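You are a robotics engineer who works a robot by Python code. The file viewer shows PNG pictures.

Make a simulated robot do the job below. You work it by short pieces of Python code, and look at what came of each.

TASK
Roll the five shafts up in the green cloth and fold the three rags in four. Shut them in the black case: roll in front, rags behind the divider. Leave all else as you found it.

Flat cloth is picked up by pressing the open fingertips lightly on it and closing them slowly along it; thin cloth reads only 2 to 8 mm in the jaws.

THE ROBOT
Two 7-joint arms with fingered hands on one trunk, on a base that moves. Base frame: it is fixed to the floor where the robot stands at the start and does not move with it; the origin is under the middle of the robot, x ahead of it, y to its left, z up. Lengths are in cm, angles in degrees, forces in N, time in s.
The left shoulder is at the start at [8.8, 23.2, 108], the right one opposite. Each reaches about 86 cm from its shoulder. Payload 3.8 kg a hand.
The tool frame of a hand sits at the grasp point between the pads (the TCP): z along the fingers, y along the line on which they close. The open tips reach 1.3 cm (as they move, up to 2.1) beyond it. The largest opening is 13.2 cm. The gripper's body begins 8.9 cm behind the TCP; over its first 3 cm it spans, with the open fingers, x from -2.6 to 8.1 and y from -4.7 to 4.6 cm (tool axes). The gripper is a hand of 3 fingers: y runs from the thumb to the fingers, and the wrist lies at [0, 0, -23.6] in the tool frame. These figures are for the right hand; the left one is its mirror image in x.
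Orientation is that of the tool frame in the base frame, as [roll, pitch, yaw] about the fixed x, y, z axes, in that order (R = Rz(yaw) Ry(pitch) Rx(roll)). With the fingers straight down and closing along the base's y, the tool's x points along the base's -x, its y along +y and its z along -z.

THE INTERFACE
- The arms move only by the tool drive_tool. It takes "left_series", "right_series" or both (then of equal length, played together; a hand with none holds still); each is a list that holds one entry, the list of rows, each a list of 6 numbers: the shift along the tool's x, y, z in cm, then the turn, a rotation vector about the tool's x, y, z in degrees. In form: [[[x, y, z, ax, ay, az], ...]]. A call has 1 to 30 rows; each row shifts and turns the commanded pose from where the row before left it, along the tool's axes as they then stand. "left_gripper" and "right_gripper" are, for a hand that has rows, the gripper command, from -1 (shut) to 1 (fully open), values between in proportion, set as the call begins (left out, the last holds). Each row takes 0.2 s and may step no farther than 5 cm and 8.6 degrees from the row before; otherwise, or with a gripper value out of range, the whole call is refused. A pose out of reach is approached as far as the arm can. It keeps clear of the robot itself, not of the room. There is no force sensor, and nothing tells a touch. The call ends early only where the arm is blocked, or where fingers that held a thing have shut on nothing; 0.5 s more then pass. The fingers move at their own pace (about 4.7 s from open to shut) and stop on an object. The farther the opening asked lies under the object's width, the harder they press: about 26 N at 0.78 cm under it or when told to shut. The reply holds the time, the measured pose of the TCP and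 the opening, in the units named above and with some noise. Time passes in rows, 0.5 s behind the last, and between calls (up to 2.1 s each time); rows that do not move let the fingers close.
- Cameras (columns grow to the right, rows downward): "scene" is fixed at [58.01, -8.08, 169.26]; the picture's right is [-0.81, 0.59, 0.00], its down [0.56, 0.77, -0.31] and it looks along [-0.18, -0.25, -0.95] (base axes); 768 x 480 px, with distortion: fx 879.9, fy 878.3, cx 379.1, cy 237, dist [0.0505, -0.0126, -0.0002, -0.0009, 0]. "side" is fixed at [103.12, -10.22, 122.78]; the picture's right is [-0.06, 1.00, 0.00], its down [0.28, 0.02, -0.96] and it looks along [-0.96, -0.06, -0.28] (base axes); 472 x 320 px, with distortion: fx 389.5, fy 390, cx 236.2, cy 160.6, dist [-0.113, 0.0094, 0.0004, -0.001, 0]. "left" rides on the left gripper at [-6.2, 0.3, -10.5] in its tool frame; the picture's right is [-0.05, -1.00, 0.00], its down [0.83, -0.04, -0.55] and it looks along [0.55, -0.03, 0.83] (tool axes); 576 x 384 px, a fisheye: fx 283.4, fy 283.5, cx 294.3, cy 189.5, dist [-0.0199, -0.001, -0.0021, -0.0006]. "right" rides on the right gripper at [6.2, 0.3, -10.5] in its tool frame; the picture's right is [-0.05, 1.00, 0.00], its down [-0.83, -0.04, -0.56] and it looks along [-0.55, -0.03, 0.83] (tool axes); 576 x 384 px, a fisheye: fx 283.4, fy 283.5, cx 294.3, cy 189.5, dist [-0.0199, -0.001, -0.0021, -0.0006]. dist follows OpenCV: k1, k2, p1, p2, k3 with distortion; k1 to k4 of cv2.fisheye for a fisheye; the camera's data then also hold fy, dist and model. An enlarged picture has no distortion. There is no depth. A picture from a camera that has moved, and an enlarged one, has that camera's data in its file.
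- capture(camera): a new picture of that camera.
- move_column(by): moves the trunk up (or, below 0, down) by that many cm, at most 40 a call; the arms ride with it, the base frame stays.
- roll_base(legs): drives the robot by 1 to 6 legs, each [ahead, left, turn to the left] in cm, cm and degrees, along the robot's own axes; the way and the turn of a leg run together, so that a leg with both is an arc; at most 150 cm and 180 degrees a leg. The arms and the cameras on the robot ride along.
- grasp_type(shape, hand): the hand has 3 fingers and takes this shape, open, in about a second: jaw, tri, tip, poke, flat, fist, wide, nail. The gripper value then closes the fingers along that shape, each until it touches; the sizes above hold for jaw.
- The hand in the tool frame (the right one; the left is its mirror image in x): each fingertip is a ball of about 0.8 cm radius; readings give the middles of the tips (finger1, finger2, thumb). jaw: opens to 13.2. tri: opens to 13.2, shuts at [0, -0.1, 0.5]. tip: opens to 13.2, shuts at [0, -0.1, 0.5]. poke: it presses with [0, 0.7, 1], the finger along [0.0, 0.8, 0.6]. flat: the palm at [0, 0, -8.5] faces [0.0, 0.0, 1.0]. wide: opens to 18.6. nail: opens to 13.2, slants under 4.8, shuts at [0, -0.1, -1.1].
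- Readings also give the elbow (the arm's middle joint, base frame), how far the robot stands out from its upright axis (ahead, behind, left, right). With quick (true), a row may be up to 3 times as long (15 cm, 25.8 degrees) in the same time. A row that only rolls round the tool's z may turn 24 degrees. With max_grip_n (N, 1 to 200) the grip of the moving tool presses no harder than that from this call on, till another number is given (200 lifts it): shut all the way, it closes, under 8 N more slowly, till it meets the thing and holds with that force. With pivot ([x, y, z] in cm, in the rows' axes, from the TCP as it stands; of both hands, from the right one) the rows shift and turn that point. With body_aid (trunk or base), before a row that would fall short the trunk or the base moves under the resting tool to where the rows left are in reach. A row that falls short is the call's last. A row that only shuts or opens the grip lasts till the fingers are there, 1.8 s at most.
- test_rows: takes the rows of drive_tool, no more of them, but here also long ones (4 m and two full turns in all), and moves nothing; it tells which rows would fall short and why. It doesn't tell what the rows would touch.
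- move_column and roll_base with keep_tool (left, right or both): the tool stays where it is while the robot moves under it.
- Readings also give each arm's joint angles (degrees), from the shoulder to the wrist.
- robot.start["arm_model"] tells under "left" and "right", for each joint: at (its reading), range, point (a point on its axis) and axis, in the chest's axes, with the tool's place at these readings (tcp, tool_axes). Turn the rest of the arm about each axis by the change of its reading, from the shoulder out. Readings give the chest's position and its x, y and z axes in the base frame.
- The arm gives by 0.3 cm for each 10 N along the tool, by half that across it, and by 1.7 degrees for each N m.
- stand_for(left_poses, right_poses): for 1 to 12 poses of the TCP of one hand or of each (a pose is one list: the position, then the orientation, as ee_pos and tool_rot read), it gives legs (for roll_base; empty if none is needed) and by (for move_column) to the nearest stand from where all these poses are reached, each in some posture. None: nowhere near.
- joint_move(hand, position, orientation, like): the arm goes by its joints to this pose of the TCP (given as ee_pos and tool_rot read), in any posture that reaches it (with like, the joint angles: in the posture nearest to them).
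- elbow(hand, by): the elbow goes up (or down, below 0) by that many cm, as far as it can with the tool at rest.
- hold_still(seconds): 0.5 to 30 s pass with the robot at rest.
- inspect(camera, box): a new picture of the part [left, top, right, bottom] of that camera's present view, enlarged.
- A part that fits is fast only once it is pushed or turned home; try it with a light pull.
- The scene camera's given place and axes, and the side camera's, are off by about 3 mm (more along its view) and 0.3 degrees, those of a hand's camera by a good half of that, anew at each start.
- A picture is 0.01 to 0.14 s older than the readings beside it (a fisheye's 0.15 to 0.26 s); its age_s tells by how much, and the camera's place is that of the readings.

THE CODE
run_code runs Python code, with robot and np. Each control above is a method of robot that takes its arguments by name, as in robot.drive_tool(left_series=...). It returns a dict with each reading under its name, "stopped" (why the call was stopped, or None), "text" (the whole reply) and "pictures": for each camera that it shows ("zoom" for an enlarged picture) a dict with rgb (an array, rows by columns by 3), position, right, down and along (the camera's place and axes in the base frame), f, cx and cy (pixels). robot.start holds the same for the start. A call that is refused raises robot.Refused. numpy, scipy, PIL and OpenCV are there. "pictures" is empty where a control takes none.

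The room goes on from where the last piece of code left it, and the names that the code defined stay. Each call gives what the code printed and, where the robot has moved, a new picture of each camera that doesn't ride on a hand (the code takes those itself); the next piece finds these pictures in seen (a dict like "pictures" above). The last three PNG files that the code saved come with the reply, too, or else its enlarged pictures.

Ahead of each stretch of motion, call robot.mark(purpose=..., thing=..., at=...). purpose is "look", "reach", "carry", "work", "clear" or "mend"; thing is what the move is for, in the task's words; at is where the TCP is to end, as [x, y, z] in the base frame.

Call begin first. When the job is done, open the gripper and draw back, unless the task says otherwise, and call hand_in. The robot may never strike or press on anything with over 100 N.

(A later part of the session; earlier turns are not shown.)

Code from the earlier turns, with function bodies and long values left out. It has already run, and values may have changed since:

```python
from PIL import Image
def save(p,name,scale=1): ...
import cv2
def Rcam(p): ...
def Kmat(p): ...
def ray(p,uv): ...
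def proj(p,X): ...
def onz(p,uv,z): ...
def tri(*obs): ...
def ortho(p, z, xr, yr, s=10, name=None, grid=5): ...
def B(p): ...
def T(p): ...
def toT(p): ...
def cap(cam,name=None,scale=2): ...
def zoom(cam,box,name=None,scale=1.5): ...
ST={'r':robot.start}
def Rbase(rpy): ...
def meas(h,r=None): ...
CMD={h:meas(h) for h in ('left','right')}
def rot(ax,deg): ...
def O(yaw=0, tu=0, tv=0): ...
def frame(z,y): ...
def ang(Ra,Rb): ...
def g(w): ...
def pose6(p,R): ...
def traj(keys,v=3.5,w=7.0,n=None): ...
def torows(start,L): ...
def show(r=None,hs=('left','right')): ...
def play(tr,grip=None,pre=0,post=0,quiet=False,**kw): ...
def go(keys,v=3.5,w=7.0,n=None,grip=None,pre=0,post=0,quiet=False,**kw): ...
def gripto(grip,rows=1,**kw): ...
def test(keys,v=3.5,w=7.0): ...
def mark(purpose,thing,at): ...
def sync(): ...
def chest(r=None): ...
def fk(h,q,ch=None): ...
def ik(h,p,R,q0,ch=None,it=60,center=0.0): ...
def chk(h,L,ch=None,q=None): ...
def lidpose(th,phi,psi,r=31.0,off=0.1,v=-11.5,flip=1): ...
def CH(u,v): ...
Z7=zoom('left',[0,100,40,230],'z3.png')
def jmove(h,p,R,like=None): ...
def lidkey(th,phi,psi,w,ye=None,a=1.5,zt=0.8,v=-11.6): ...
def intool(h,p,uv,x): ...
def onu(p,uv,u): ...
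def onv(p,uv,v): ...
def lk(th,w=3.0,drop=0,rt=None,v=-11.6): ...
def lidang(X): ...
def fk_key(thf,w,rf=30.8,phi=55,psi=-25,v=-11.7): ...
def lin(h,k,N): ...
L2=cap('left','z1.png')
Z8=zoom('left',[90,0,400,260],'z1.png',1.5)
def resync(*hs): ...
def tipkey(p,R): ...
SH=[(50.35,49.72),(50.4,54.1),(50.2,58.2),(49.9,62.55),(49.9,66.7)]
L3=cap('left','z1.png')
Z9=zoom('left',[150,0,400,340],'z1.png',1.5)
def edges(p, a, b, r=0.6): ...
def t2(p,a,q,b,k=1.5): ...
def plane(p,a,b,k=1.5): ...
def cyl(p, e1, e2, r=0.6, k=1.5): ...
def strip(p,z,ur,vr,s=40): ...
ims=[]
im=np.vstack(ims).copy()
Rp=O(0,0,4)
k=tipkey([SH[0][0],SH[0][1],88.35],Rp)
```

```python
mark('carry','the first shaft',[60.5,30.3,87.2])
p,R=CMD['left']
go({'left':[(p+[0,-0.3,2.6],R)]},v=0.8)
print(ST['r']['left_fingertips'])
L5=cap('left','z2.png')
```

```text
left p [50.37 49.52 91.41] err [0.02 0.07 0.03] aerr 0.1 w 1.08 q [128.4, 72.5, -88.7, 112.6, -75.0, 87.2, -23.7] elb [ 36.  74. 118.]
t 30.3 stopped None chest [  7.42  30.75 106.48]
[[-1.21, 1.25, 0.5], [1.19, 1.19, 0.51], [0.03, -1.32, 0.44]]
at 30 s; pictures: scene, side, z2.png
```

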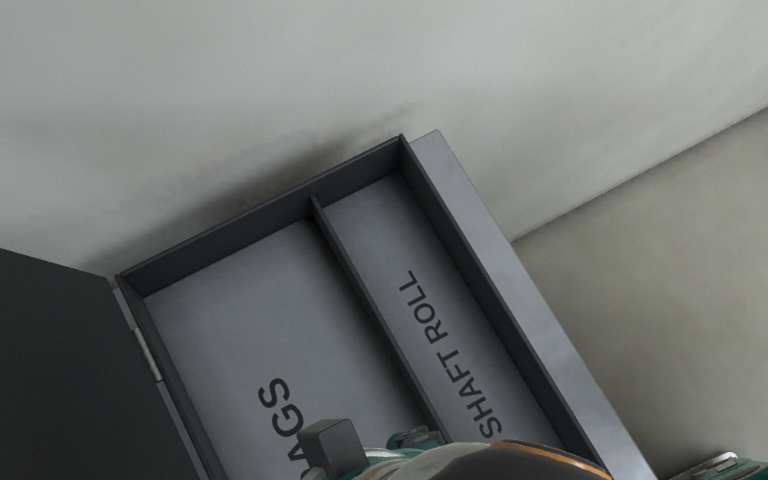

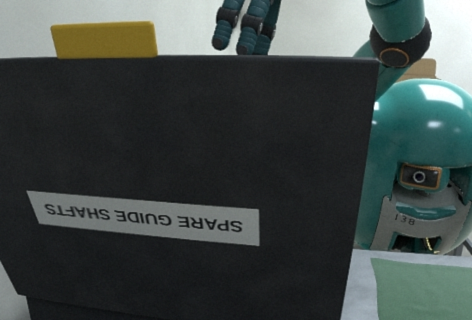

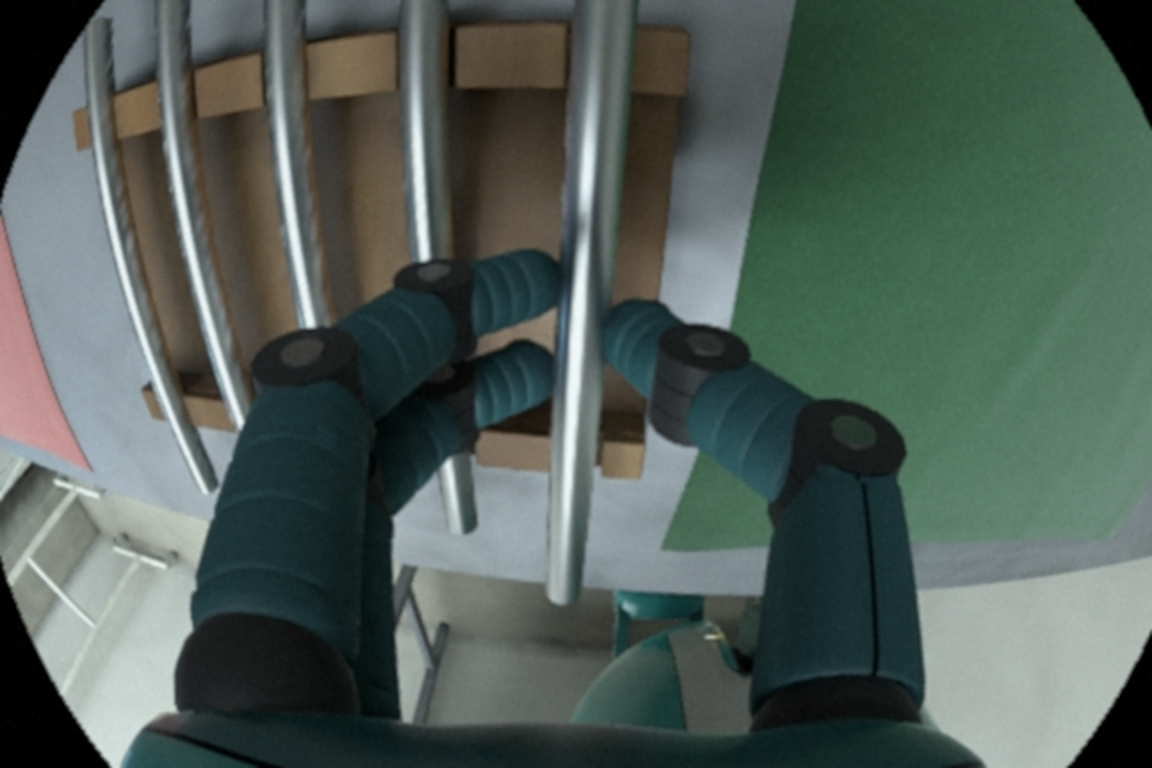

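```python
TIP=np.array([0,-0.05,0.48])
zc=meas('left')[0][2]-0.6
a,b=onz(L5,(302,10),zc),onz(L5,(282.5,295),zc);print(a,b,np.degrees(np.arctan2(a[1]-b[1],a[0]-b[0])))
k=tipkey([60.5,30.3,86.75],O(91))
go({'left':[([54,42,93.5],O(35)),(k[0]+[0,0,2.5],k[1])]},v=2.5,w=6)
L6=cap('left','z1.png')
Z11=zoom('left',[60,0,520,300])
ortho(Z11,85.85,(35,75),(10,50),20,'z2.png',grid=2);
```

```text
[57.07 49.64 90.81] [40.65 49.88 90.81] -0.8202732427136123
left p [60.44 30.31 89.73] err [-0.01  0.01 -0.  ] aerr 0.3 w 1.08 q [132.6, 35.4, -95.5, 70.6, -68.1, 81.3, 61.0] elb [ 43.  55. 117.]
t 34.0 stopped None chest [  7.42  30.75 106.51]
at 34 s; pictures: scene, side, z1.png, z2.png
```

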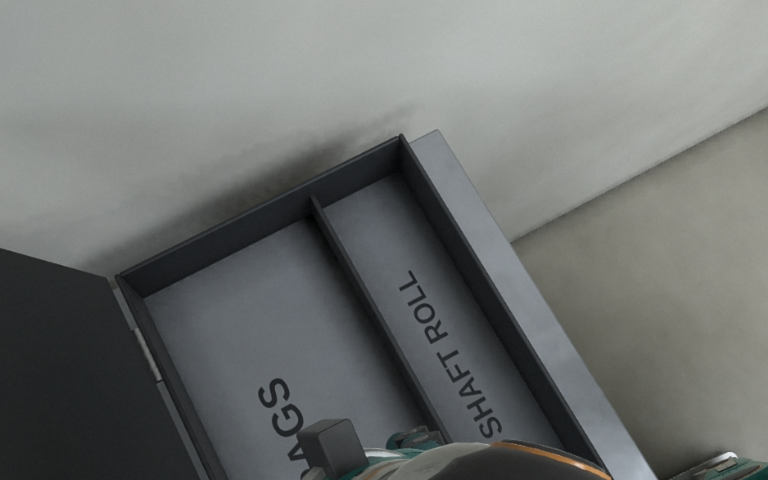

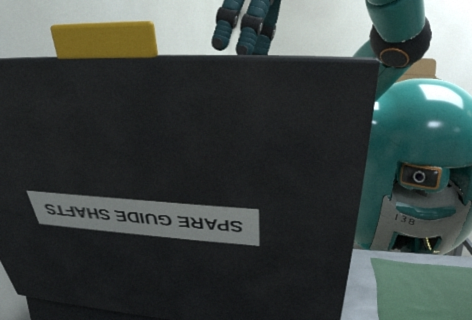

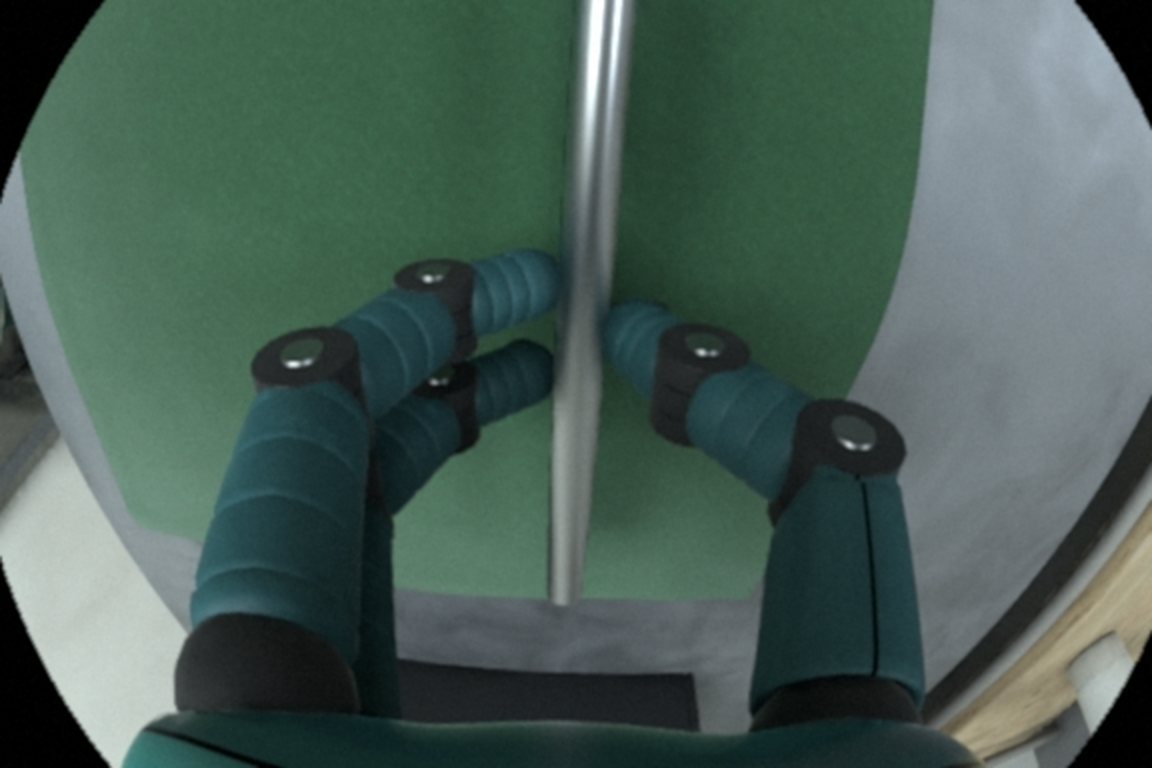

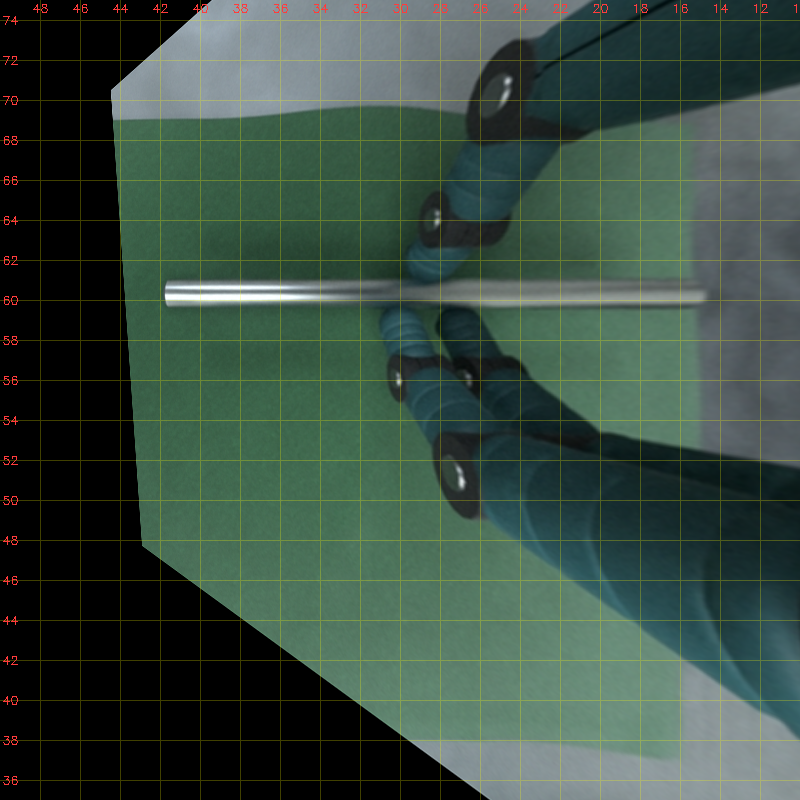

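```python
go({'left':[(k[0]+[0,0,0.6],k[1]),k]},v=[1.0,0.4])
print(ST['r']['left_fingertips'])
L6=cap('left','z1.png')
gripto({'left':2.0},rows=2)
print(ST['r']['left_fingertips'])
L7=cap('left','z2.png')
```

```text
left p [60.47 30.27 87.2 ] err [ 0.02 -0.03 -0.03] aerr 0.1 w 1.08 q [130.5, 34.7, -96.2, 71.1, -69.5, 79.0, 61.6] elb [ 44.  55. 115.]
t 35.2 stopped None chest [  7.43  30.74 106.51]
[[-1.21, 1.25, 0.5], [1.18, 1.25, 0.38], [0.03, -1.32, 0.44]]
left p [60.47 30.26 87.31] err [ 0.02 -0.04  0.08] aerr 0.2 w 2.02 q [130.6, 34.8, -96.2, 71.1, -69.4, 79.1, 61.5] elb [ 44.  55. 116.]
t 36.5 stopped None chest [  7.41  30.75 106.51]
[[-1.21, 1.78, 0.51], [1.23, 1.73, 0.42], [0.05, -1.85, 0.41]]
at 37 s; pictures: scene, side, z1.png, z2.png
```

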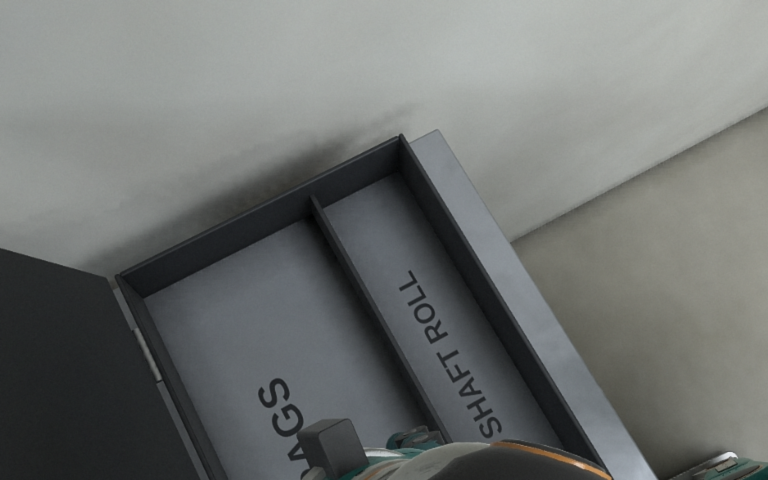

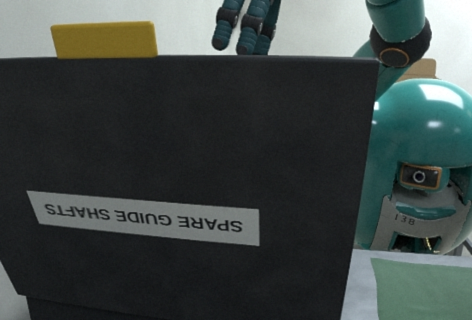

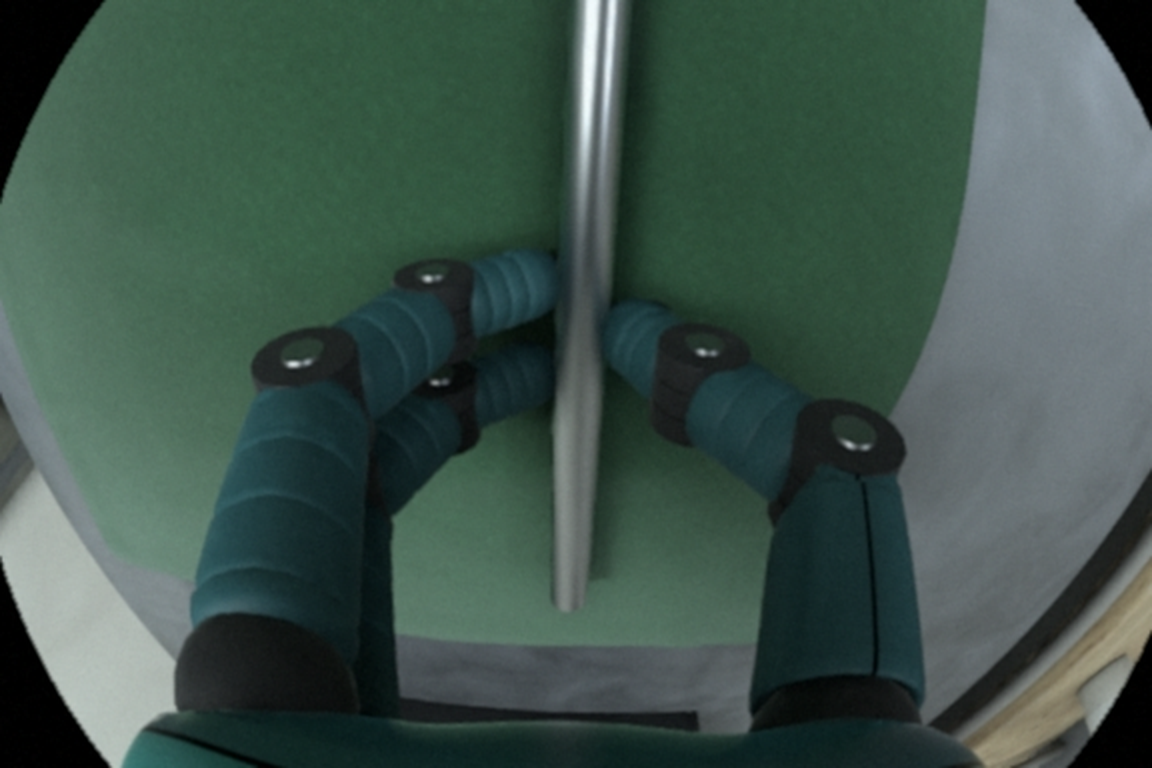

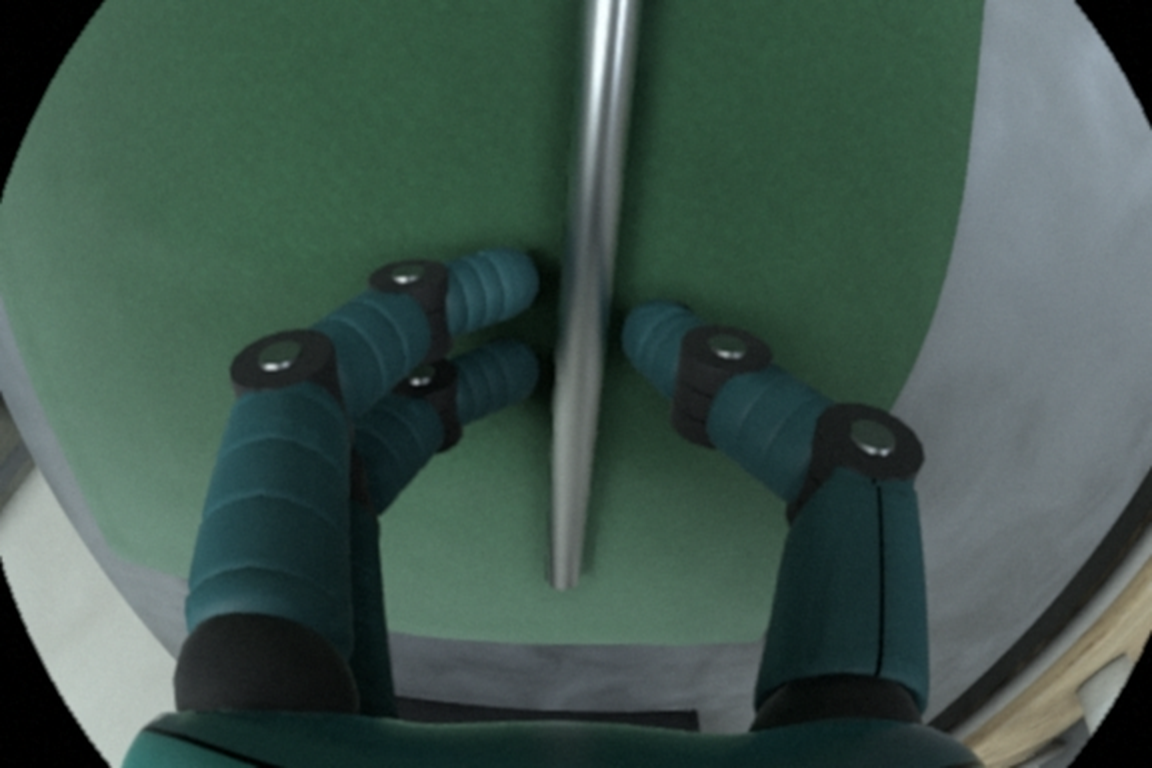

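```python
def pick_shaft(i,name,z=88.45):
    Rp=O(0,0,4);k=tipkey([SH[i][0],SH[i][1],z],Rp);p,R=CMD['left']
    mark('reach',name,k[0])
    mid=0.45*p+0.55*k[0];mid[2]=94
    go({'left':[(p+[0,0,2.2],R),(mid,O(42)),(k[0]+[0,0,2.6],Rp),k]},v=[1.3,3.2,3.2,1.2],w=7,grip={'left':2.1})
    a=cap('left','z1.png')
    gripto({'left':0.6},rows=2,max_grip_n=5)
    print(ST['r']['left_fingertips'])
    return a,cap('left','z2.png')
a,b=pick_shaft(1,'the second shaft')
```

```text
left p [50.38 54.12 88.88] err [-0.02  0.   -0.05] aerr 0.1 w 2.2 q [124.3, 79.1, -89.9, 114.6, -78.3, 84.7, -29.0] elb [ 33.  77. 116.]
t 40.7 stopped None chest [  7.41  30.75 106.53]
left p [50.35 54.07 88.91] err [-0.05 -0.04 -0.02] aerr 0.2 w 1.3 q [124.3, 79.0, -89.9, 114.6, -78.3, 84.7, -28.9] elb [ 33.  77. 116.]
t 42.1 stopped None chest [  7.41  30.73 106.53]
[[-1.18, 1.16, 0.43], [1.19, 1.07, 0.45], [0.03, -1.47, 0.49]]
at 42 s; pictures: scene, side, z1.png, z2.png
```

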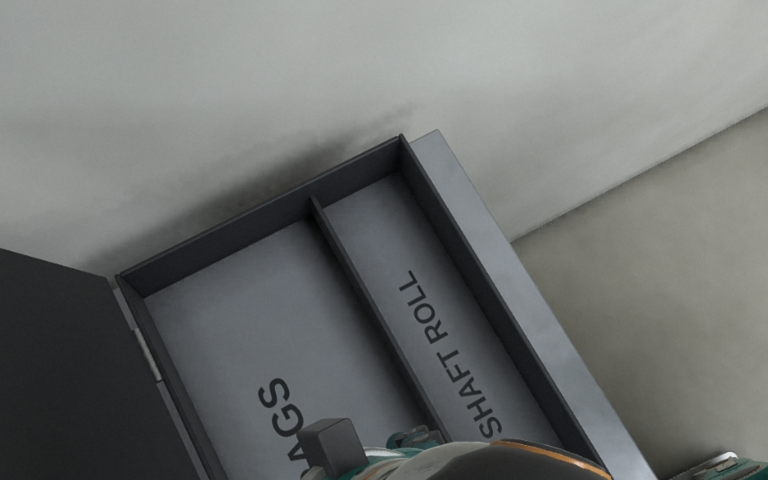

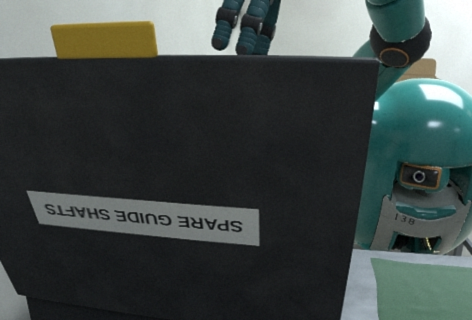

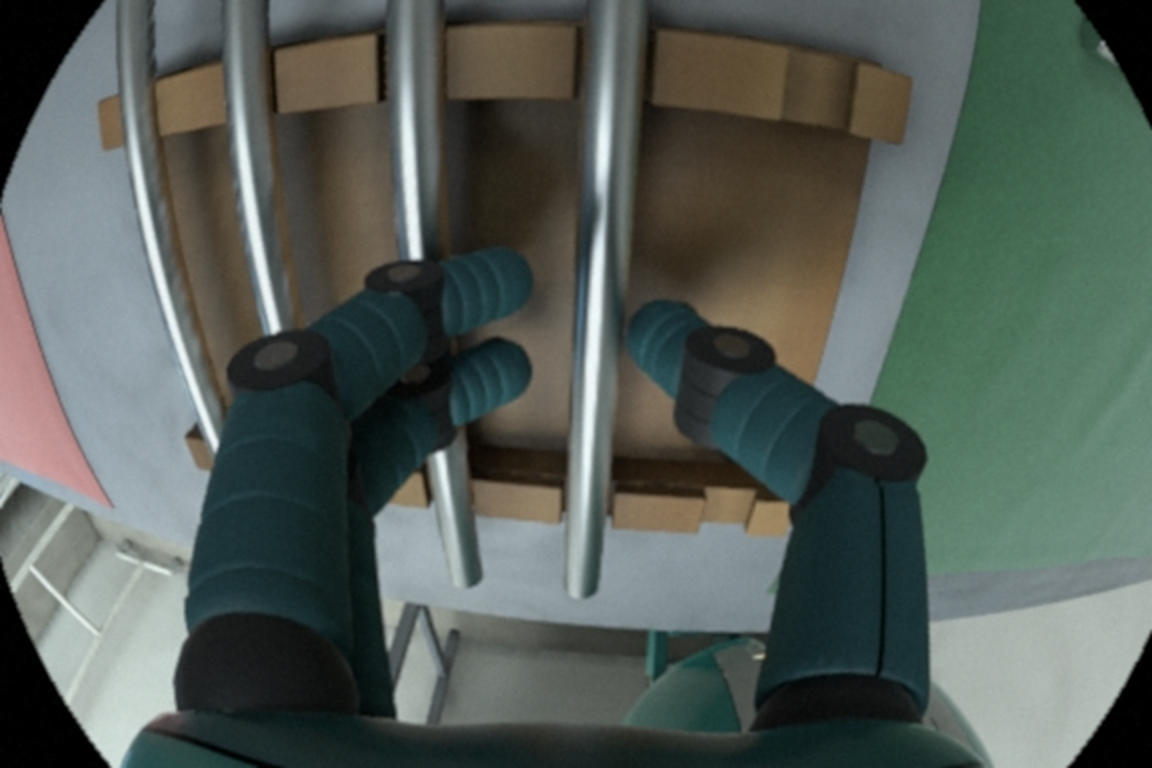

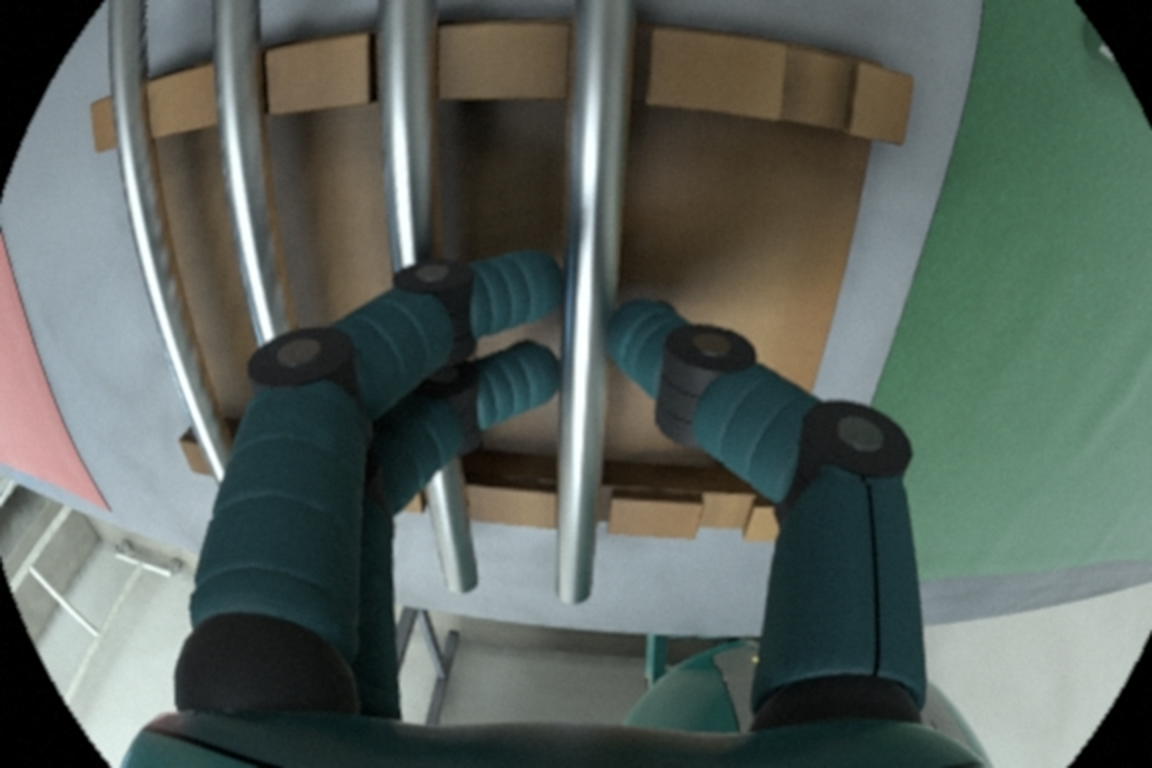

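```python
def carry_shaft(u,name,yaw=91):
    k=tipkey([u,30.3,86.88],O(yaw));p,R=CMD['left']
    mark('carry',name,k[0])
    mid=0.5*p+0.5*k[0];mid[2]=93.5
    go({'left':[(p+[0,-0.2,2.3],R),(mid,O(42)),(k[0]+[0,0,2.3],k[1])]},v=[1.0,2.8,2.8],w=6)
    L=cap('left','z1.png');Z=zoom('left',[60,0,520,300])
    ortho(Z,86.6,(48,72),(12,46),28,'z2.png',grid=1)
    return k
k=carry_shaft(57.3,'the second shaft')
```

```text
STOPPED time: 43.6
left_ee_pos: [57.4, 44.19, 92.42]
left_tool_rot: [176.9, 0.3, -178.8]
left_gripper_width: 0.47
left_shape: jaw
left_fingertips: [[-1.18, 1.06, 0.6], [1.2, 1.09, 0.64], [0.0, -1.24, 0.4]]
left_joint angles: [129.5, 75.2, -89.6, 110.8, -73.6, 87.4, -19.4]
left_elbow: [44.21, 69.7, 117.9]
right_ee_pos: [60.89, -12.15, 121.97]
right_tool_rot: [164.4, 14.4, 78.6]
right_gripper_width: 11.99
right_shape: jaw
right_fingertips: [[1.15, 6.81, 0.44], [-1.19, 6.83, 0.42], [-0.05, -6.89, 0.36]]
right_joint angles: [151.0, 11.0, 82.3, 57.6, 76.6, 106.9, 136.2]
right_elbow: [39.72, 11.39, 125.11]
left joints allow a turn about the tool's z of: [150.0, -190.0]
trunk travel left (down, up): [-36.6, 11.6]
robot x, y, heading: [7.09, 30.01, -7.8]
stands out: [67.0, 28.0, 52.0, 37.0]
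chest position: [11.37, 29.52, 106.46]
chest axes: [[0.8774, -0.1187, -0.4648], [0.134, 0.991, 0.0], [0.4606, -0.0623, 0.8854]]
stopped in row 5 (left hand): the held thing left the tool; the commanded pose is now the measured one
left p [51.14 51.3  92.42] err [-6.11 21.01  2.76] aerr 82.3 w 0.47 q [129.5, 75.2, -89.6, 110.8, -73.6, 87.4, -19.4] elb [ 35.  75. 118.]
t 43.6 stopped stopped in row 5 (left hand): the held thing left the tool; the commanded pose is now the measured one chest [  7.42  30.75 106.46]
Traceback (most recent call last):
  File "code41", line 10, in <module>
    k=carry_shaft(57.3,'the second shaft')
  File "code41", line 6, in carry_shaft
    go({'left':[(p+[0,-0.2,2.3],R),(mid,O(42)),(k[0]+[0,0,2.3],k[1])]},v=[1.0,2.8,2.8],w=6)
    ~~^^^^^^^^^^^^^^^^^^^^^^^^^^^^^^^^^^^^^^^^^^^^^^^^^^^^^^^^^^^^^^^^^^^^^^^^^^^^^^^^^^^^^
  File "code9", line 76, in go
    return play(traj(keys,v,w,n),grip,pre,post,quiet,**kw)
  File "code9", line 72, in play
    raise RuntimeError('stopped')
RuntimeError: stopped
at 44 s; pictures: scene, side
```

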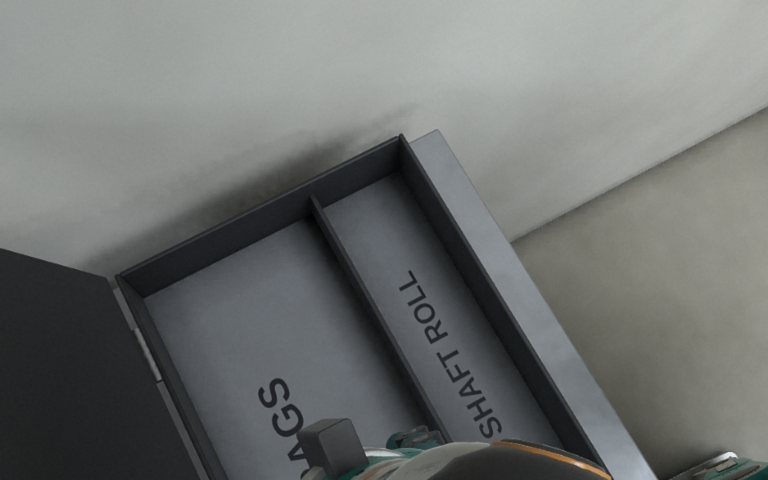

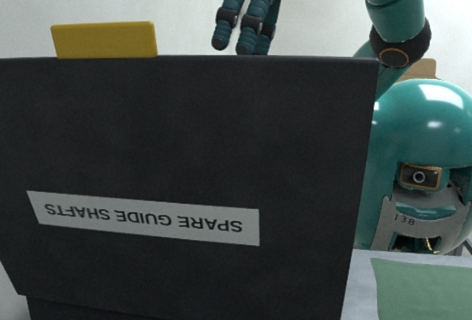

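```python
L7=cap('left','z1.png');Z12=zoom('left',[60,0,520,300])
ortho(Z12,88.3,(35,65),(40,72),25,'z2.png',grid=2);
```

```text
at 44 s; pictures: z1.png, z2.png
```

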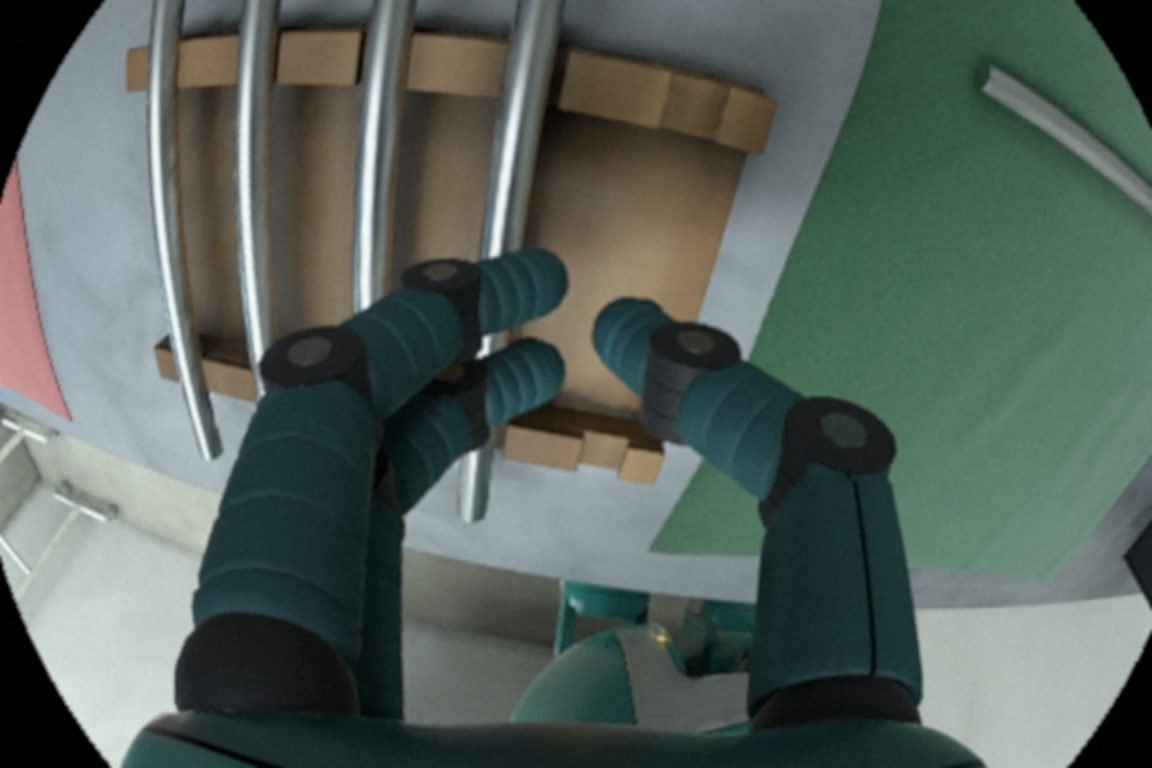

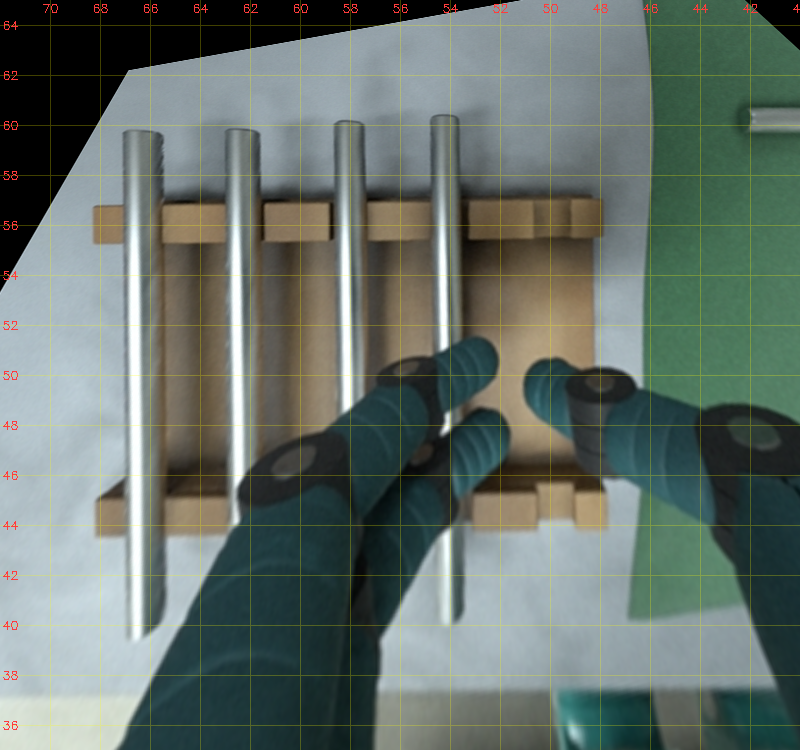

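```python
SH=[(50.35,49.72),(50.35,53.87),(50.15,57.95),(49.85,62.25),(49.8,66.35)]
Rp=O(0,0,4);k=tipkey([SH[1][0],SH[1][1],88.2],Rp)
mark('mend','the second shaft',k[0])
go({'left':[(k[0]+[0,0,2.3],Rp),k]},v=[0.8,1.0],grip={'left':2.1})
a=cap('left','z1.png')
gripto({'left':0.4},rows=3,max_grip_n=5)
print(ST['r']['left_fingertips'])
b=cap('left','z2.png')
p,R=CMD['left']
mark('carry','the second shaft',[57.3,30.3,87.3])
go({'left':[(p+[0,-0.1,2.0],R)]},v=0.7)
print(ST['r']['left_fingertips'])
b=cap('left','z3.png')
```

```text
left p [50.33 53.84 88.71] err [-0.02 -0.05  0.03] aerr 0.3 w 1.98 q [124.5, 78.6, -90.3, 114.5, -78.1, 84.5, -28.8] elb [ 34.  77. 116.]
t 45.3 stopped None chest [  7.42  30.75 106.46]
left p [50.33 53.85 88.66] err [-0.02 -0.04 -0.02] aerr 0.2 w 0.76 q [124.5, 78.6, -90.3, 114.5, -78.1, 84.5, -28.8] elb [ 34.  77. 116.]
t 46.5 stopped None chest [  7.43  30.75 106.46]
[[-1.22, 1.17, 0.56], [1.17, 1.21, 0.51], [-0.01, -1.31, 0.4]]
left p [50.3  53.85 90.73] err [-0.05  0.06  0.05] aerr 0.2 w 0.76 q [126.2, 79.1, -88.8, 113.9, -76.2, 87.0, -29.2] elb [ 33.  77. 117.]
t 47.5 stopped None chest [  7.43  30.75 106.46]
[[-1.22, 1.17, 0.56], [1.17, 1.21, 0.51], [-0.01, -1.31, 0.4]]
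at 48 s; pictures: scene, side, z1.png, z2.png, z3.png
```

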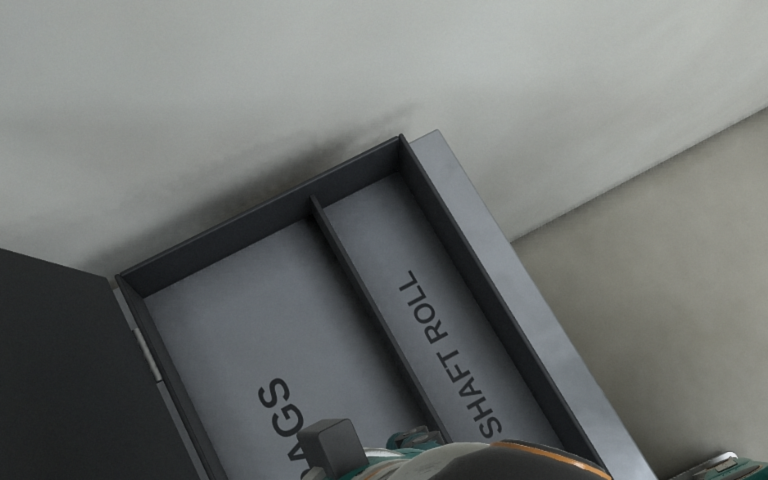

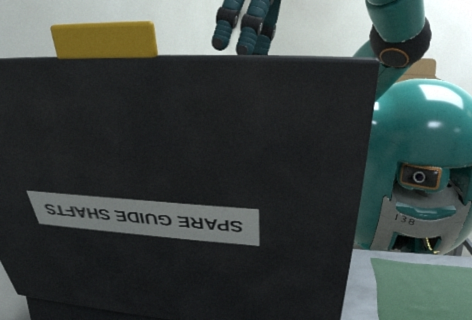

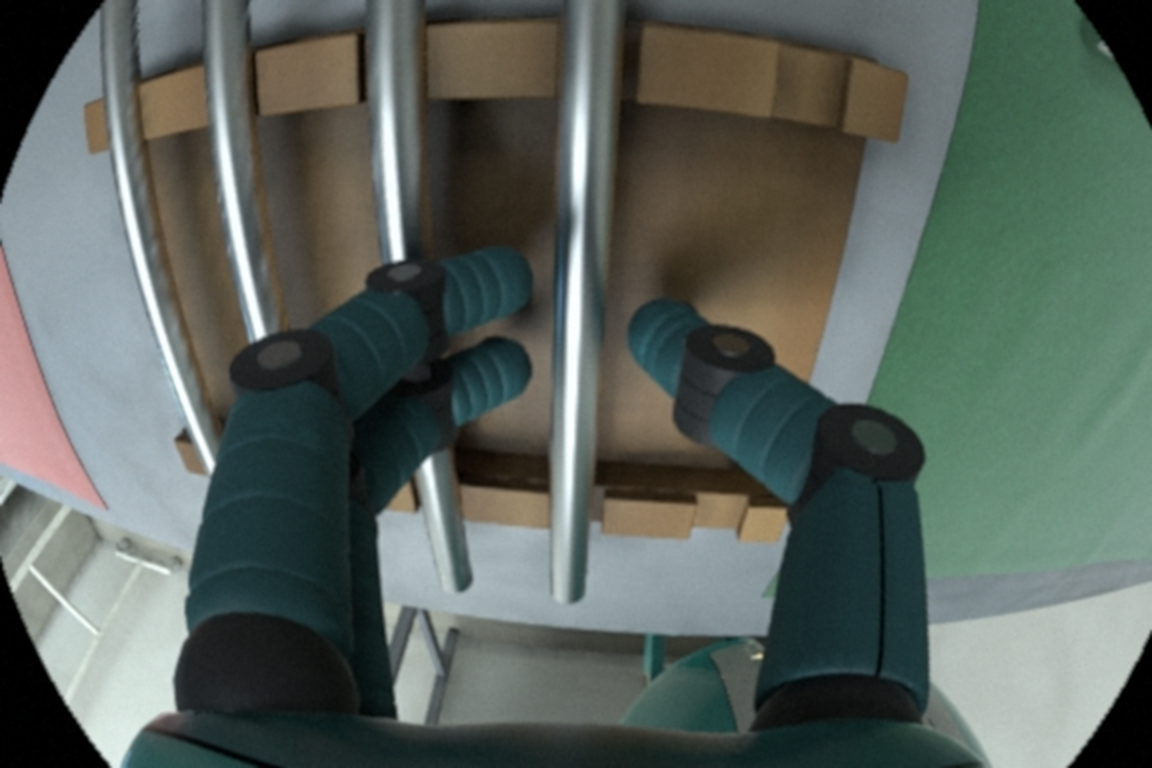

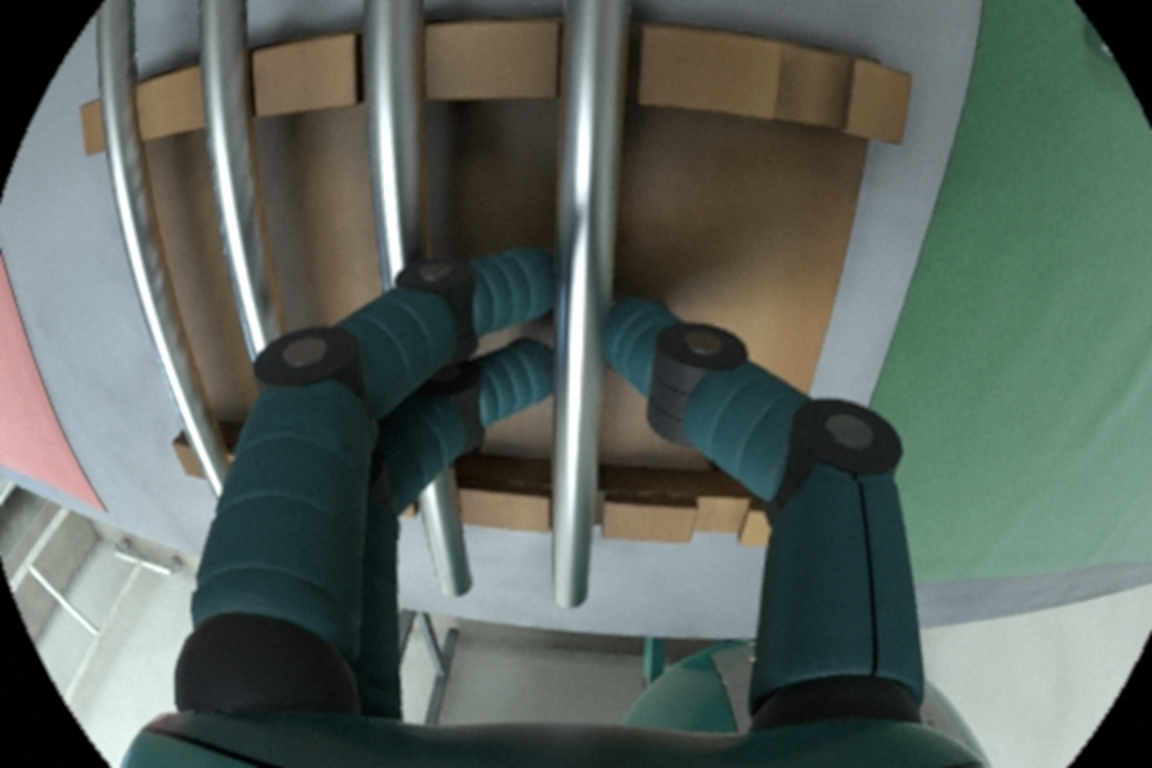

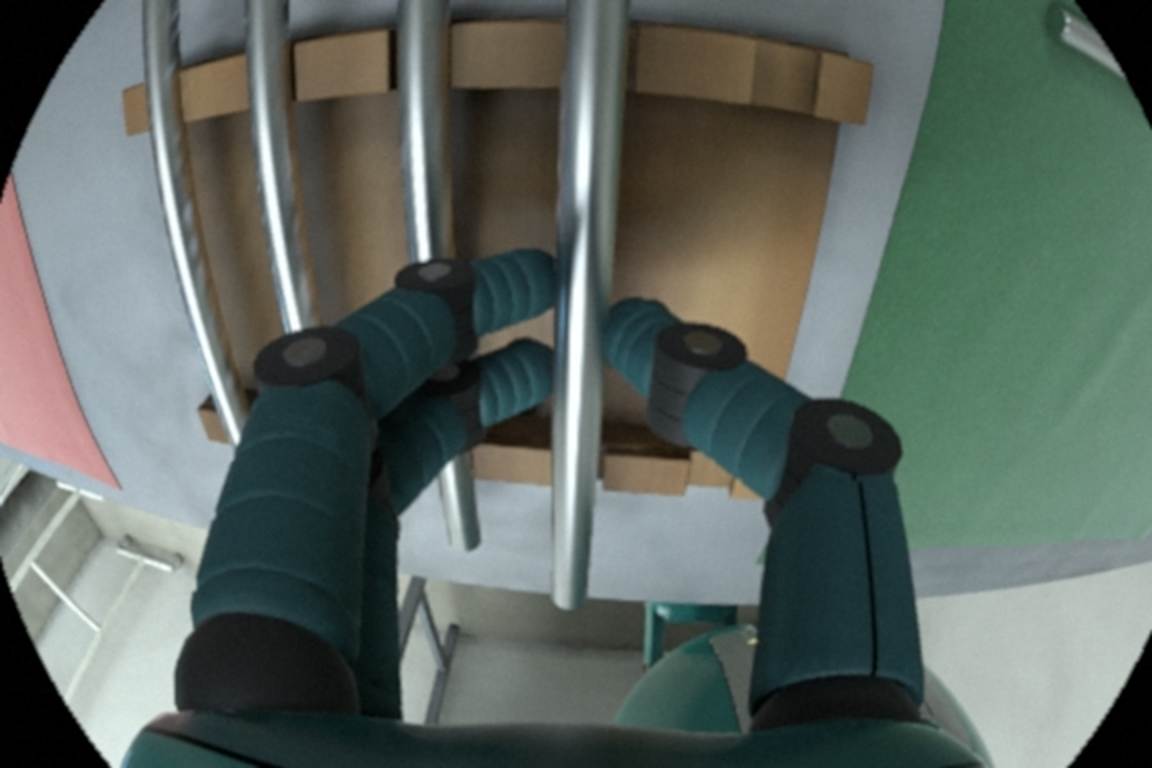

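```python
def carry_shaft(u,name,yaw=90):
    k=tipkey([u,30.3,86.88],O(yaw));p,R=CMD['left']
    mark('carry',name,k[0])
    mid=0.5*p+0.5*k[0];mid[2]=93
    go({'left':[(mid,O(42)),(k[0]+[0,0,2.3],k[1])]},v=2.6,w=6)
    L=cap('left','z1.png');Z=zoom('left',[60,0,520,300])
    ortho(Z,86.6,(48,72),(12,46),28,'z2.png',grid=1)
    return k
k=carry_shaft(57.3,'the second shaft')
```

```text
left p [57.26 30.23 89.66] err [ 0.01 -0.07  0.  ] aerr 0.2 w 0.76 q [133.9, 38.4, -95.5, 80.0, -68.1, 79.7, 66.4] elb [ 43.  56. 118.]
t 51.1 stopped None chest [  7.45  30.74 106.4 ]
at 51 s; pictures: scene, side, z1.png, z2.png
```

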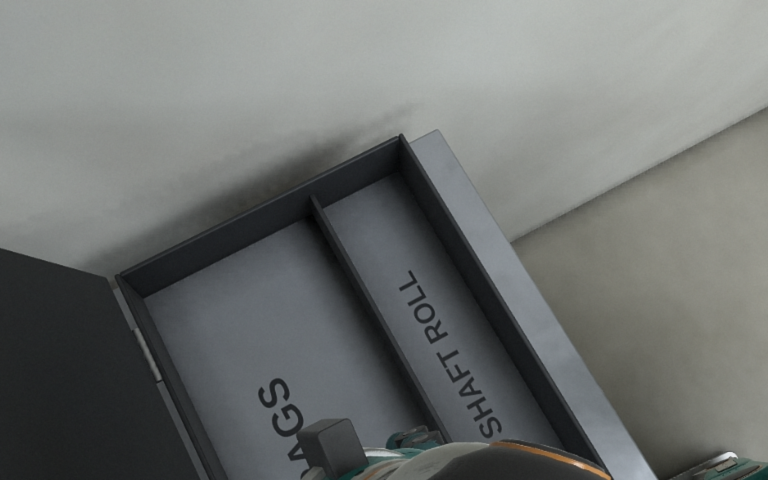

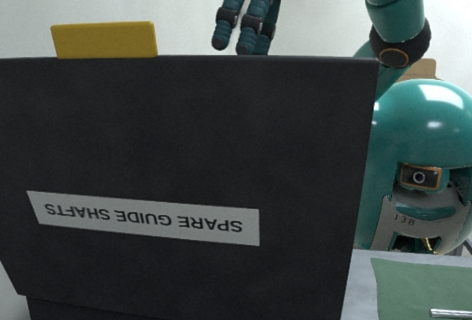

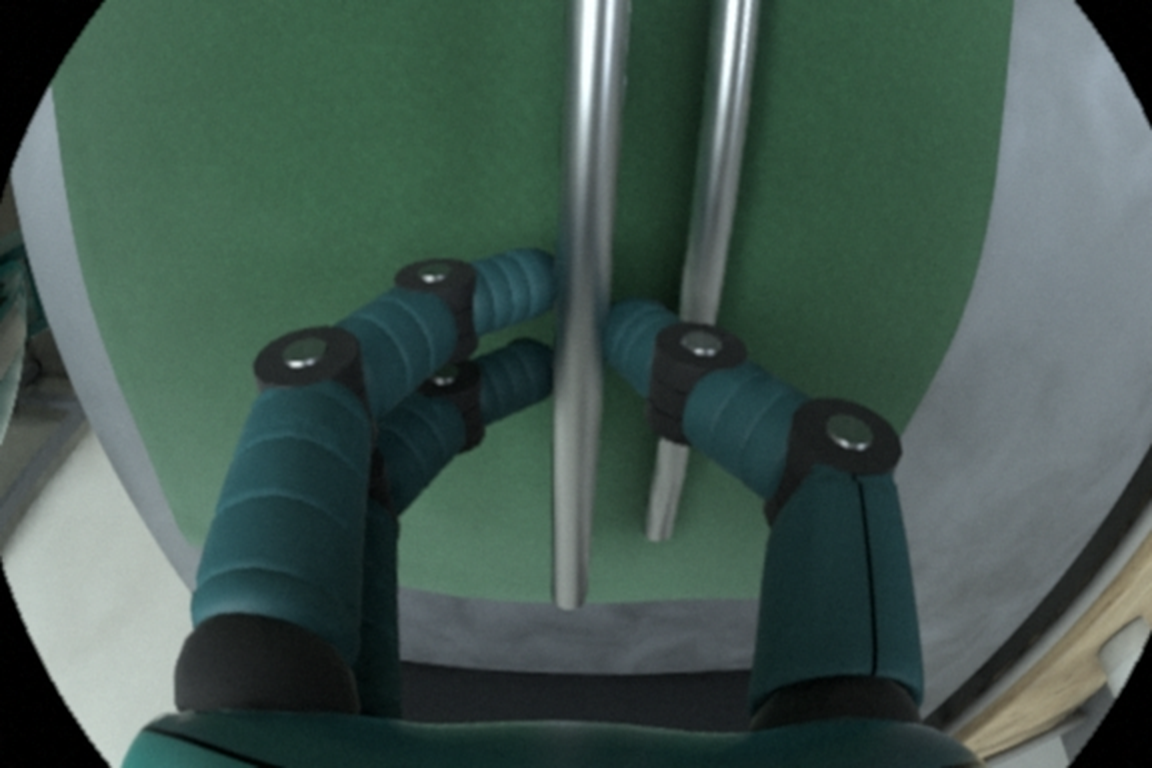

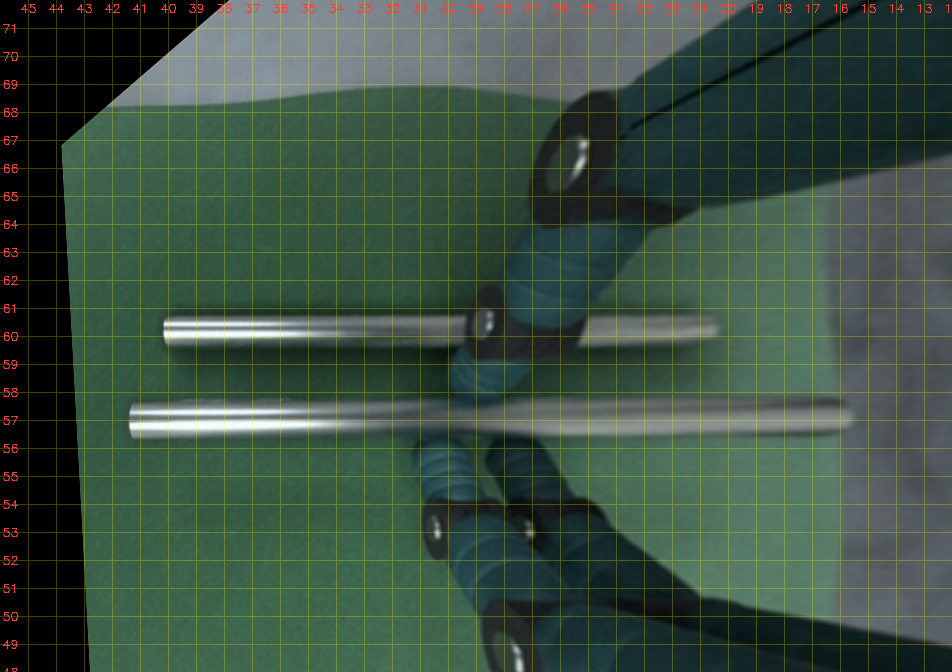

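```python
go({'left':[(k[0]+[0,0,0.6],k[1]),k]},v=[1.0,0.4])
print(ST['r']['left_fingertips'])
gripto({'left':1.7},rows=2)
L7=cap('left','z1.png')
def pick_shaft(i,name,z=88.2):
    Rp=O(0,0,4);k=tipkey([SH[i][0],SH[i][1],z],Rp);p,R=CMD['left']
    mark('reach',name,k[0])
    mid=0.45*p+0.55*k[0];mid[2]=94
    go({'left':[(p+[0,0,2.2],R),(mid,O(42)),(k[0]+[0,0,2.6],Rp),k]},v=[1.3,3.2,3.2,1.2],w=7,grip={'left':2.1})
    a=cap('left','z2.png')
    return a
a=pick_shaft(2,'the third shaft')
```

```text
left p [57.31 30.34 87.33] err [ 0.06  0.04 -0.03] aerr 0.1 w 0.76 q [132.0, 38.0, -96.3, 80.7, -69.7, 77.5, 66.9] elb [ 43.  56. 116.]
t 52.3 stopped None chest [  7.45  30.75 106.4 ]
[[-1.22, 1.17, 0.56], [1.17, 1.21, 0.51], [-0.01, -1.31, 0.4]]
left p [57.3  30.34 87.33] err [ 0.05  0.04 -0.03] aerr 0.1 w 1.44 q [131.9, 38.0, -96.3, 80.7, -69.7, 77.5, 66.9] elb [ 43.  56. 116.]
t 53.5 stopped None chest [  7.44  30.74 106.4 ]
left p [50.16 57.95 88.67] err [ 0.01 -0.01 -0.01] aerr 0.3 w 1.8 q [123.4, 84.6, -90.6, 114.8, -78.8, 84.9, -34.2] elb [ 31.  79. 116.]
t 57.9 stopped None chest [  7.43  30.75 106.45]
at 58 s; pictures: scene, side, z1.png, z2.png
```

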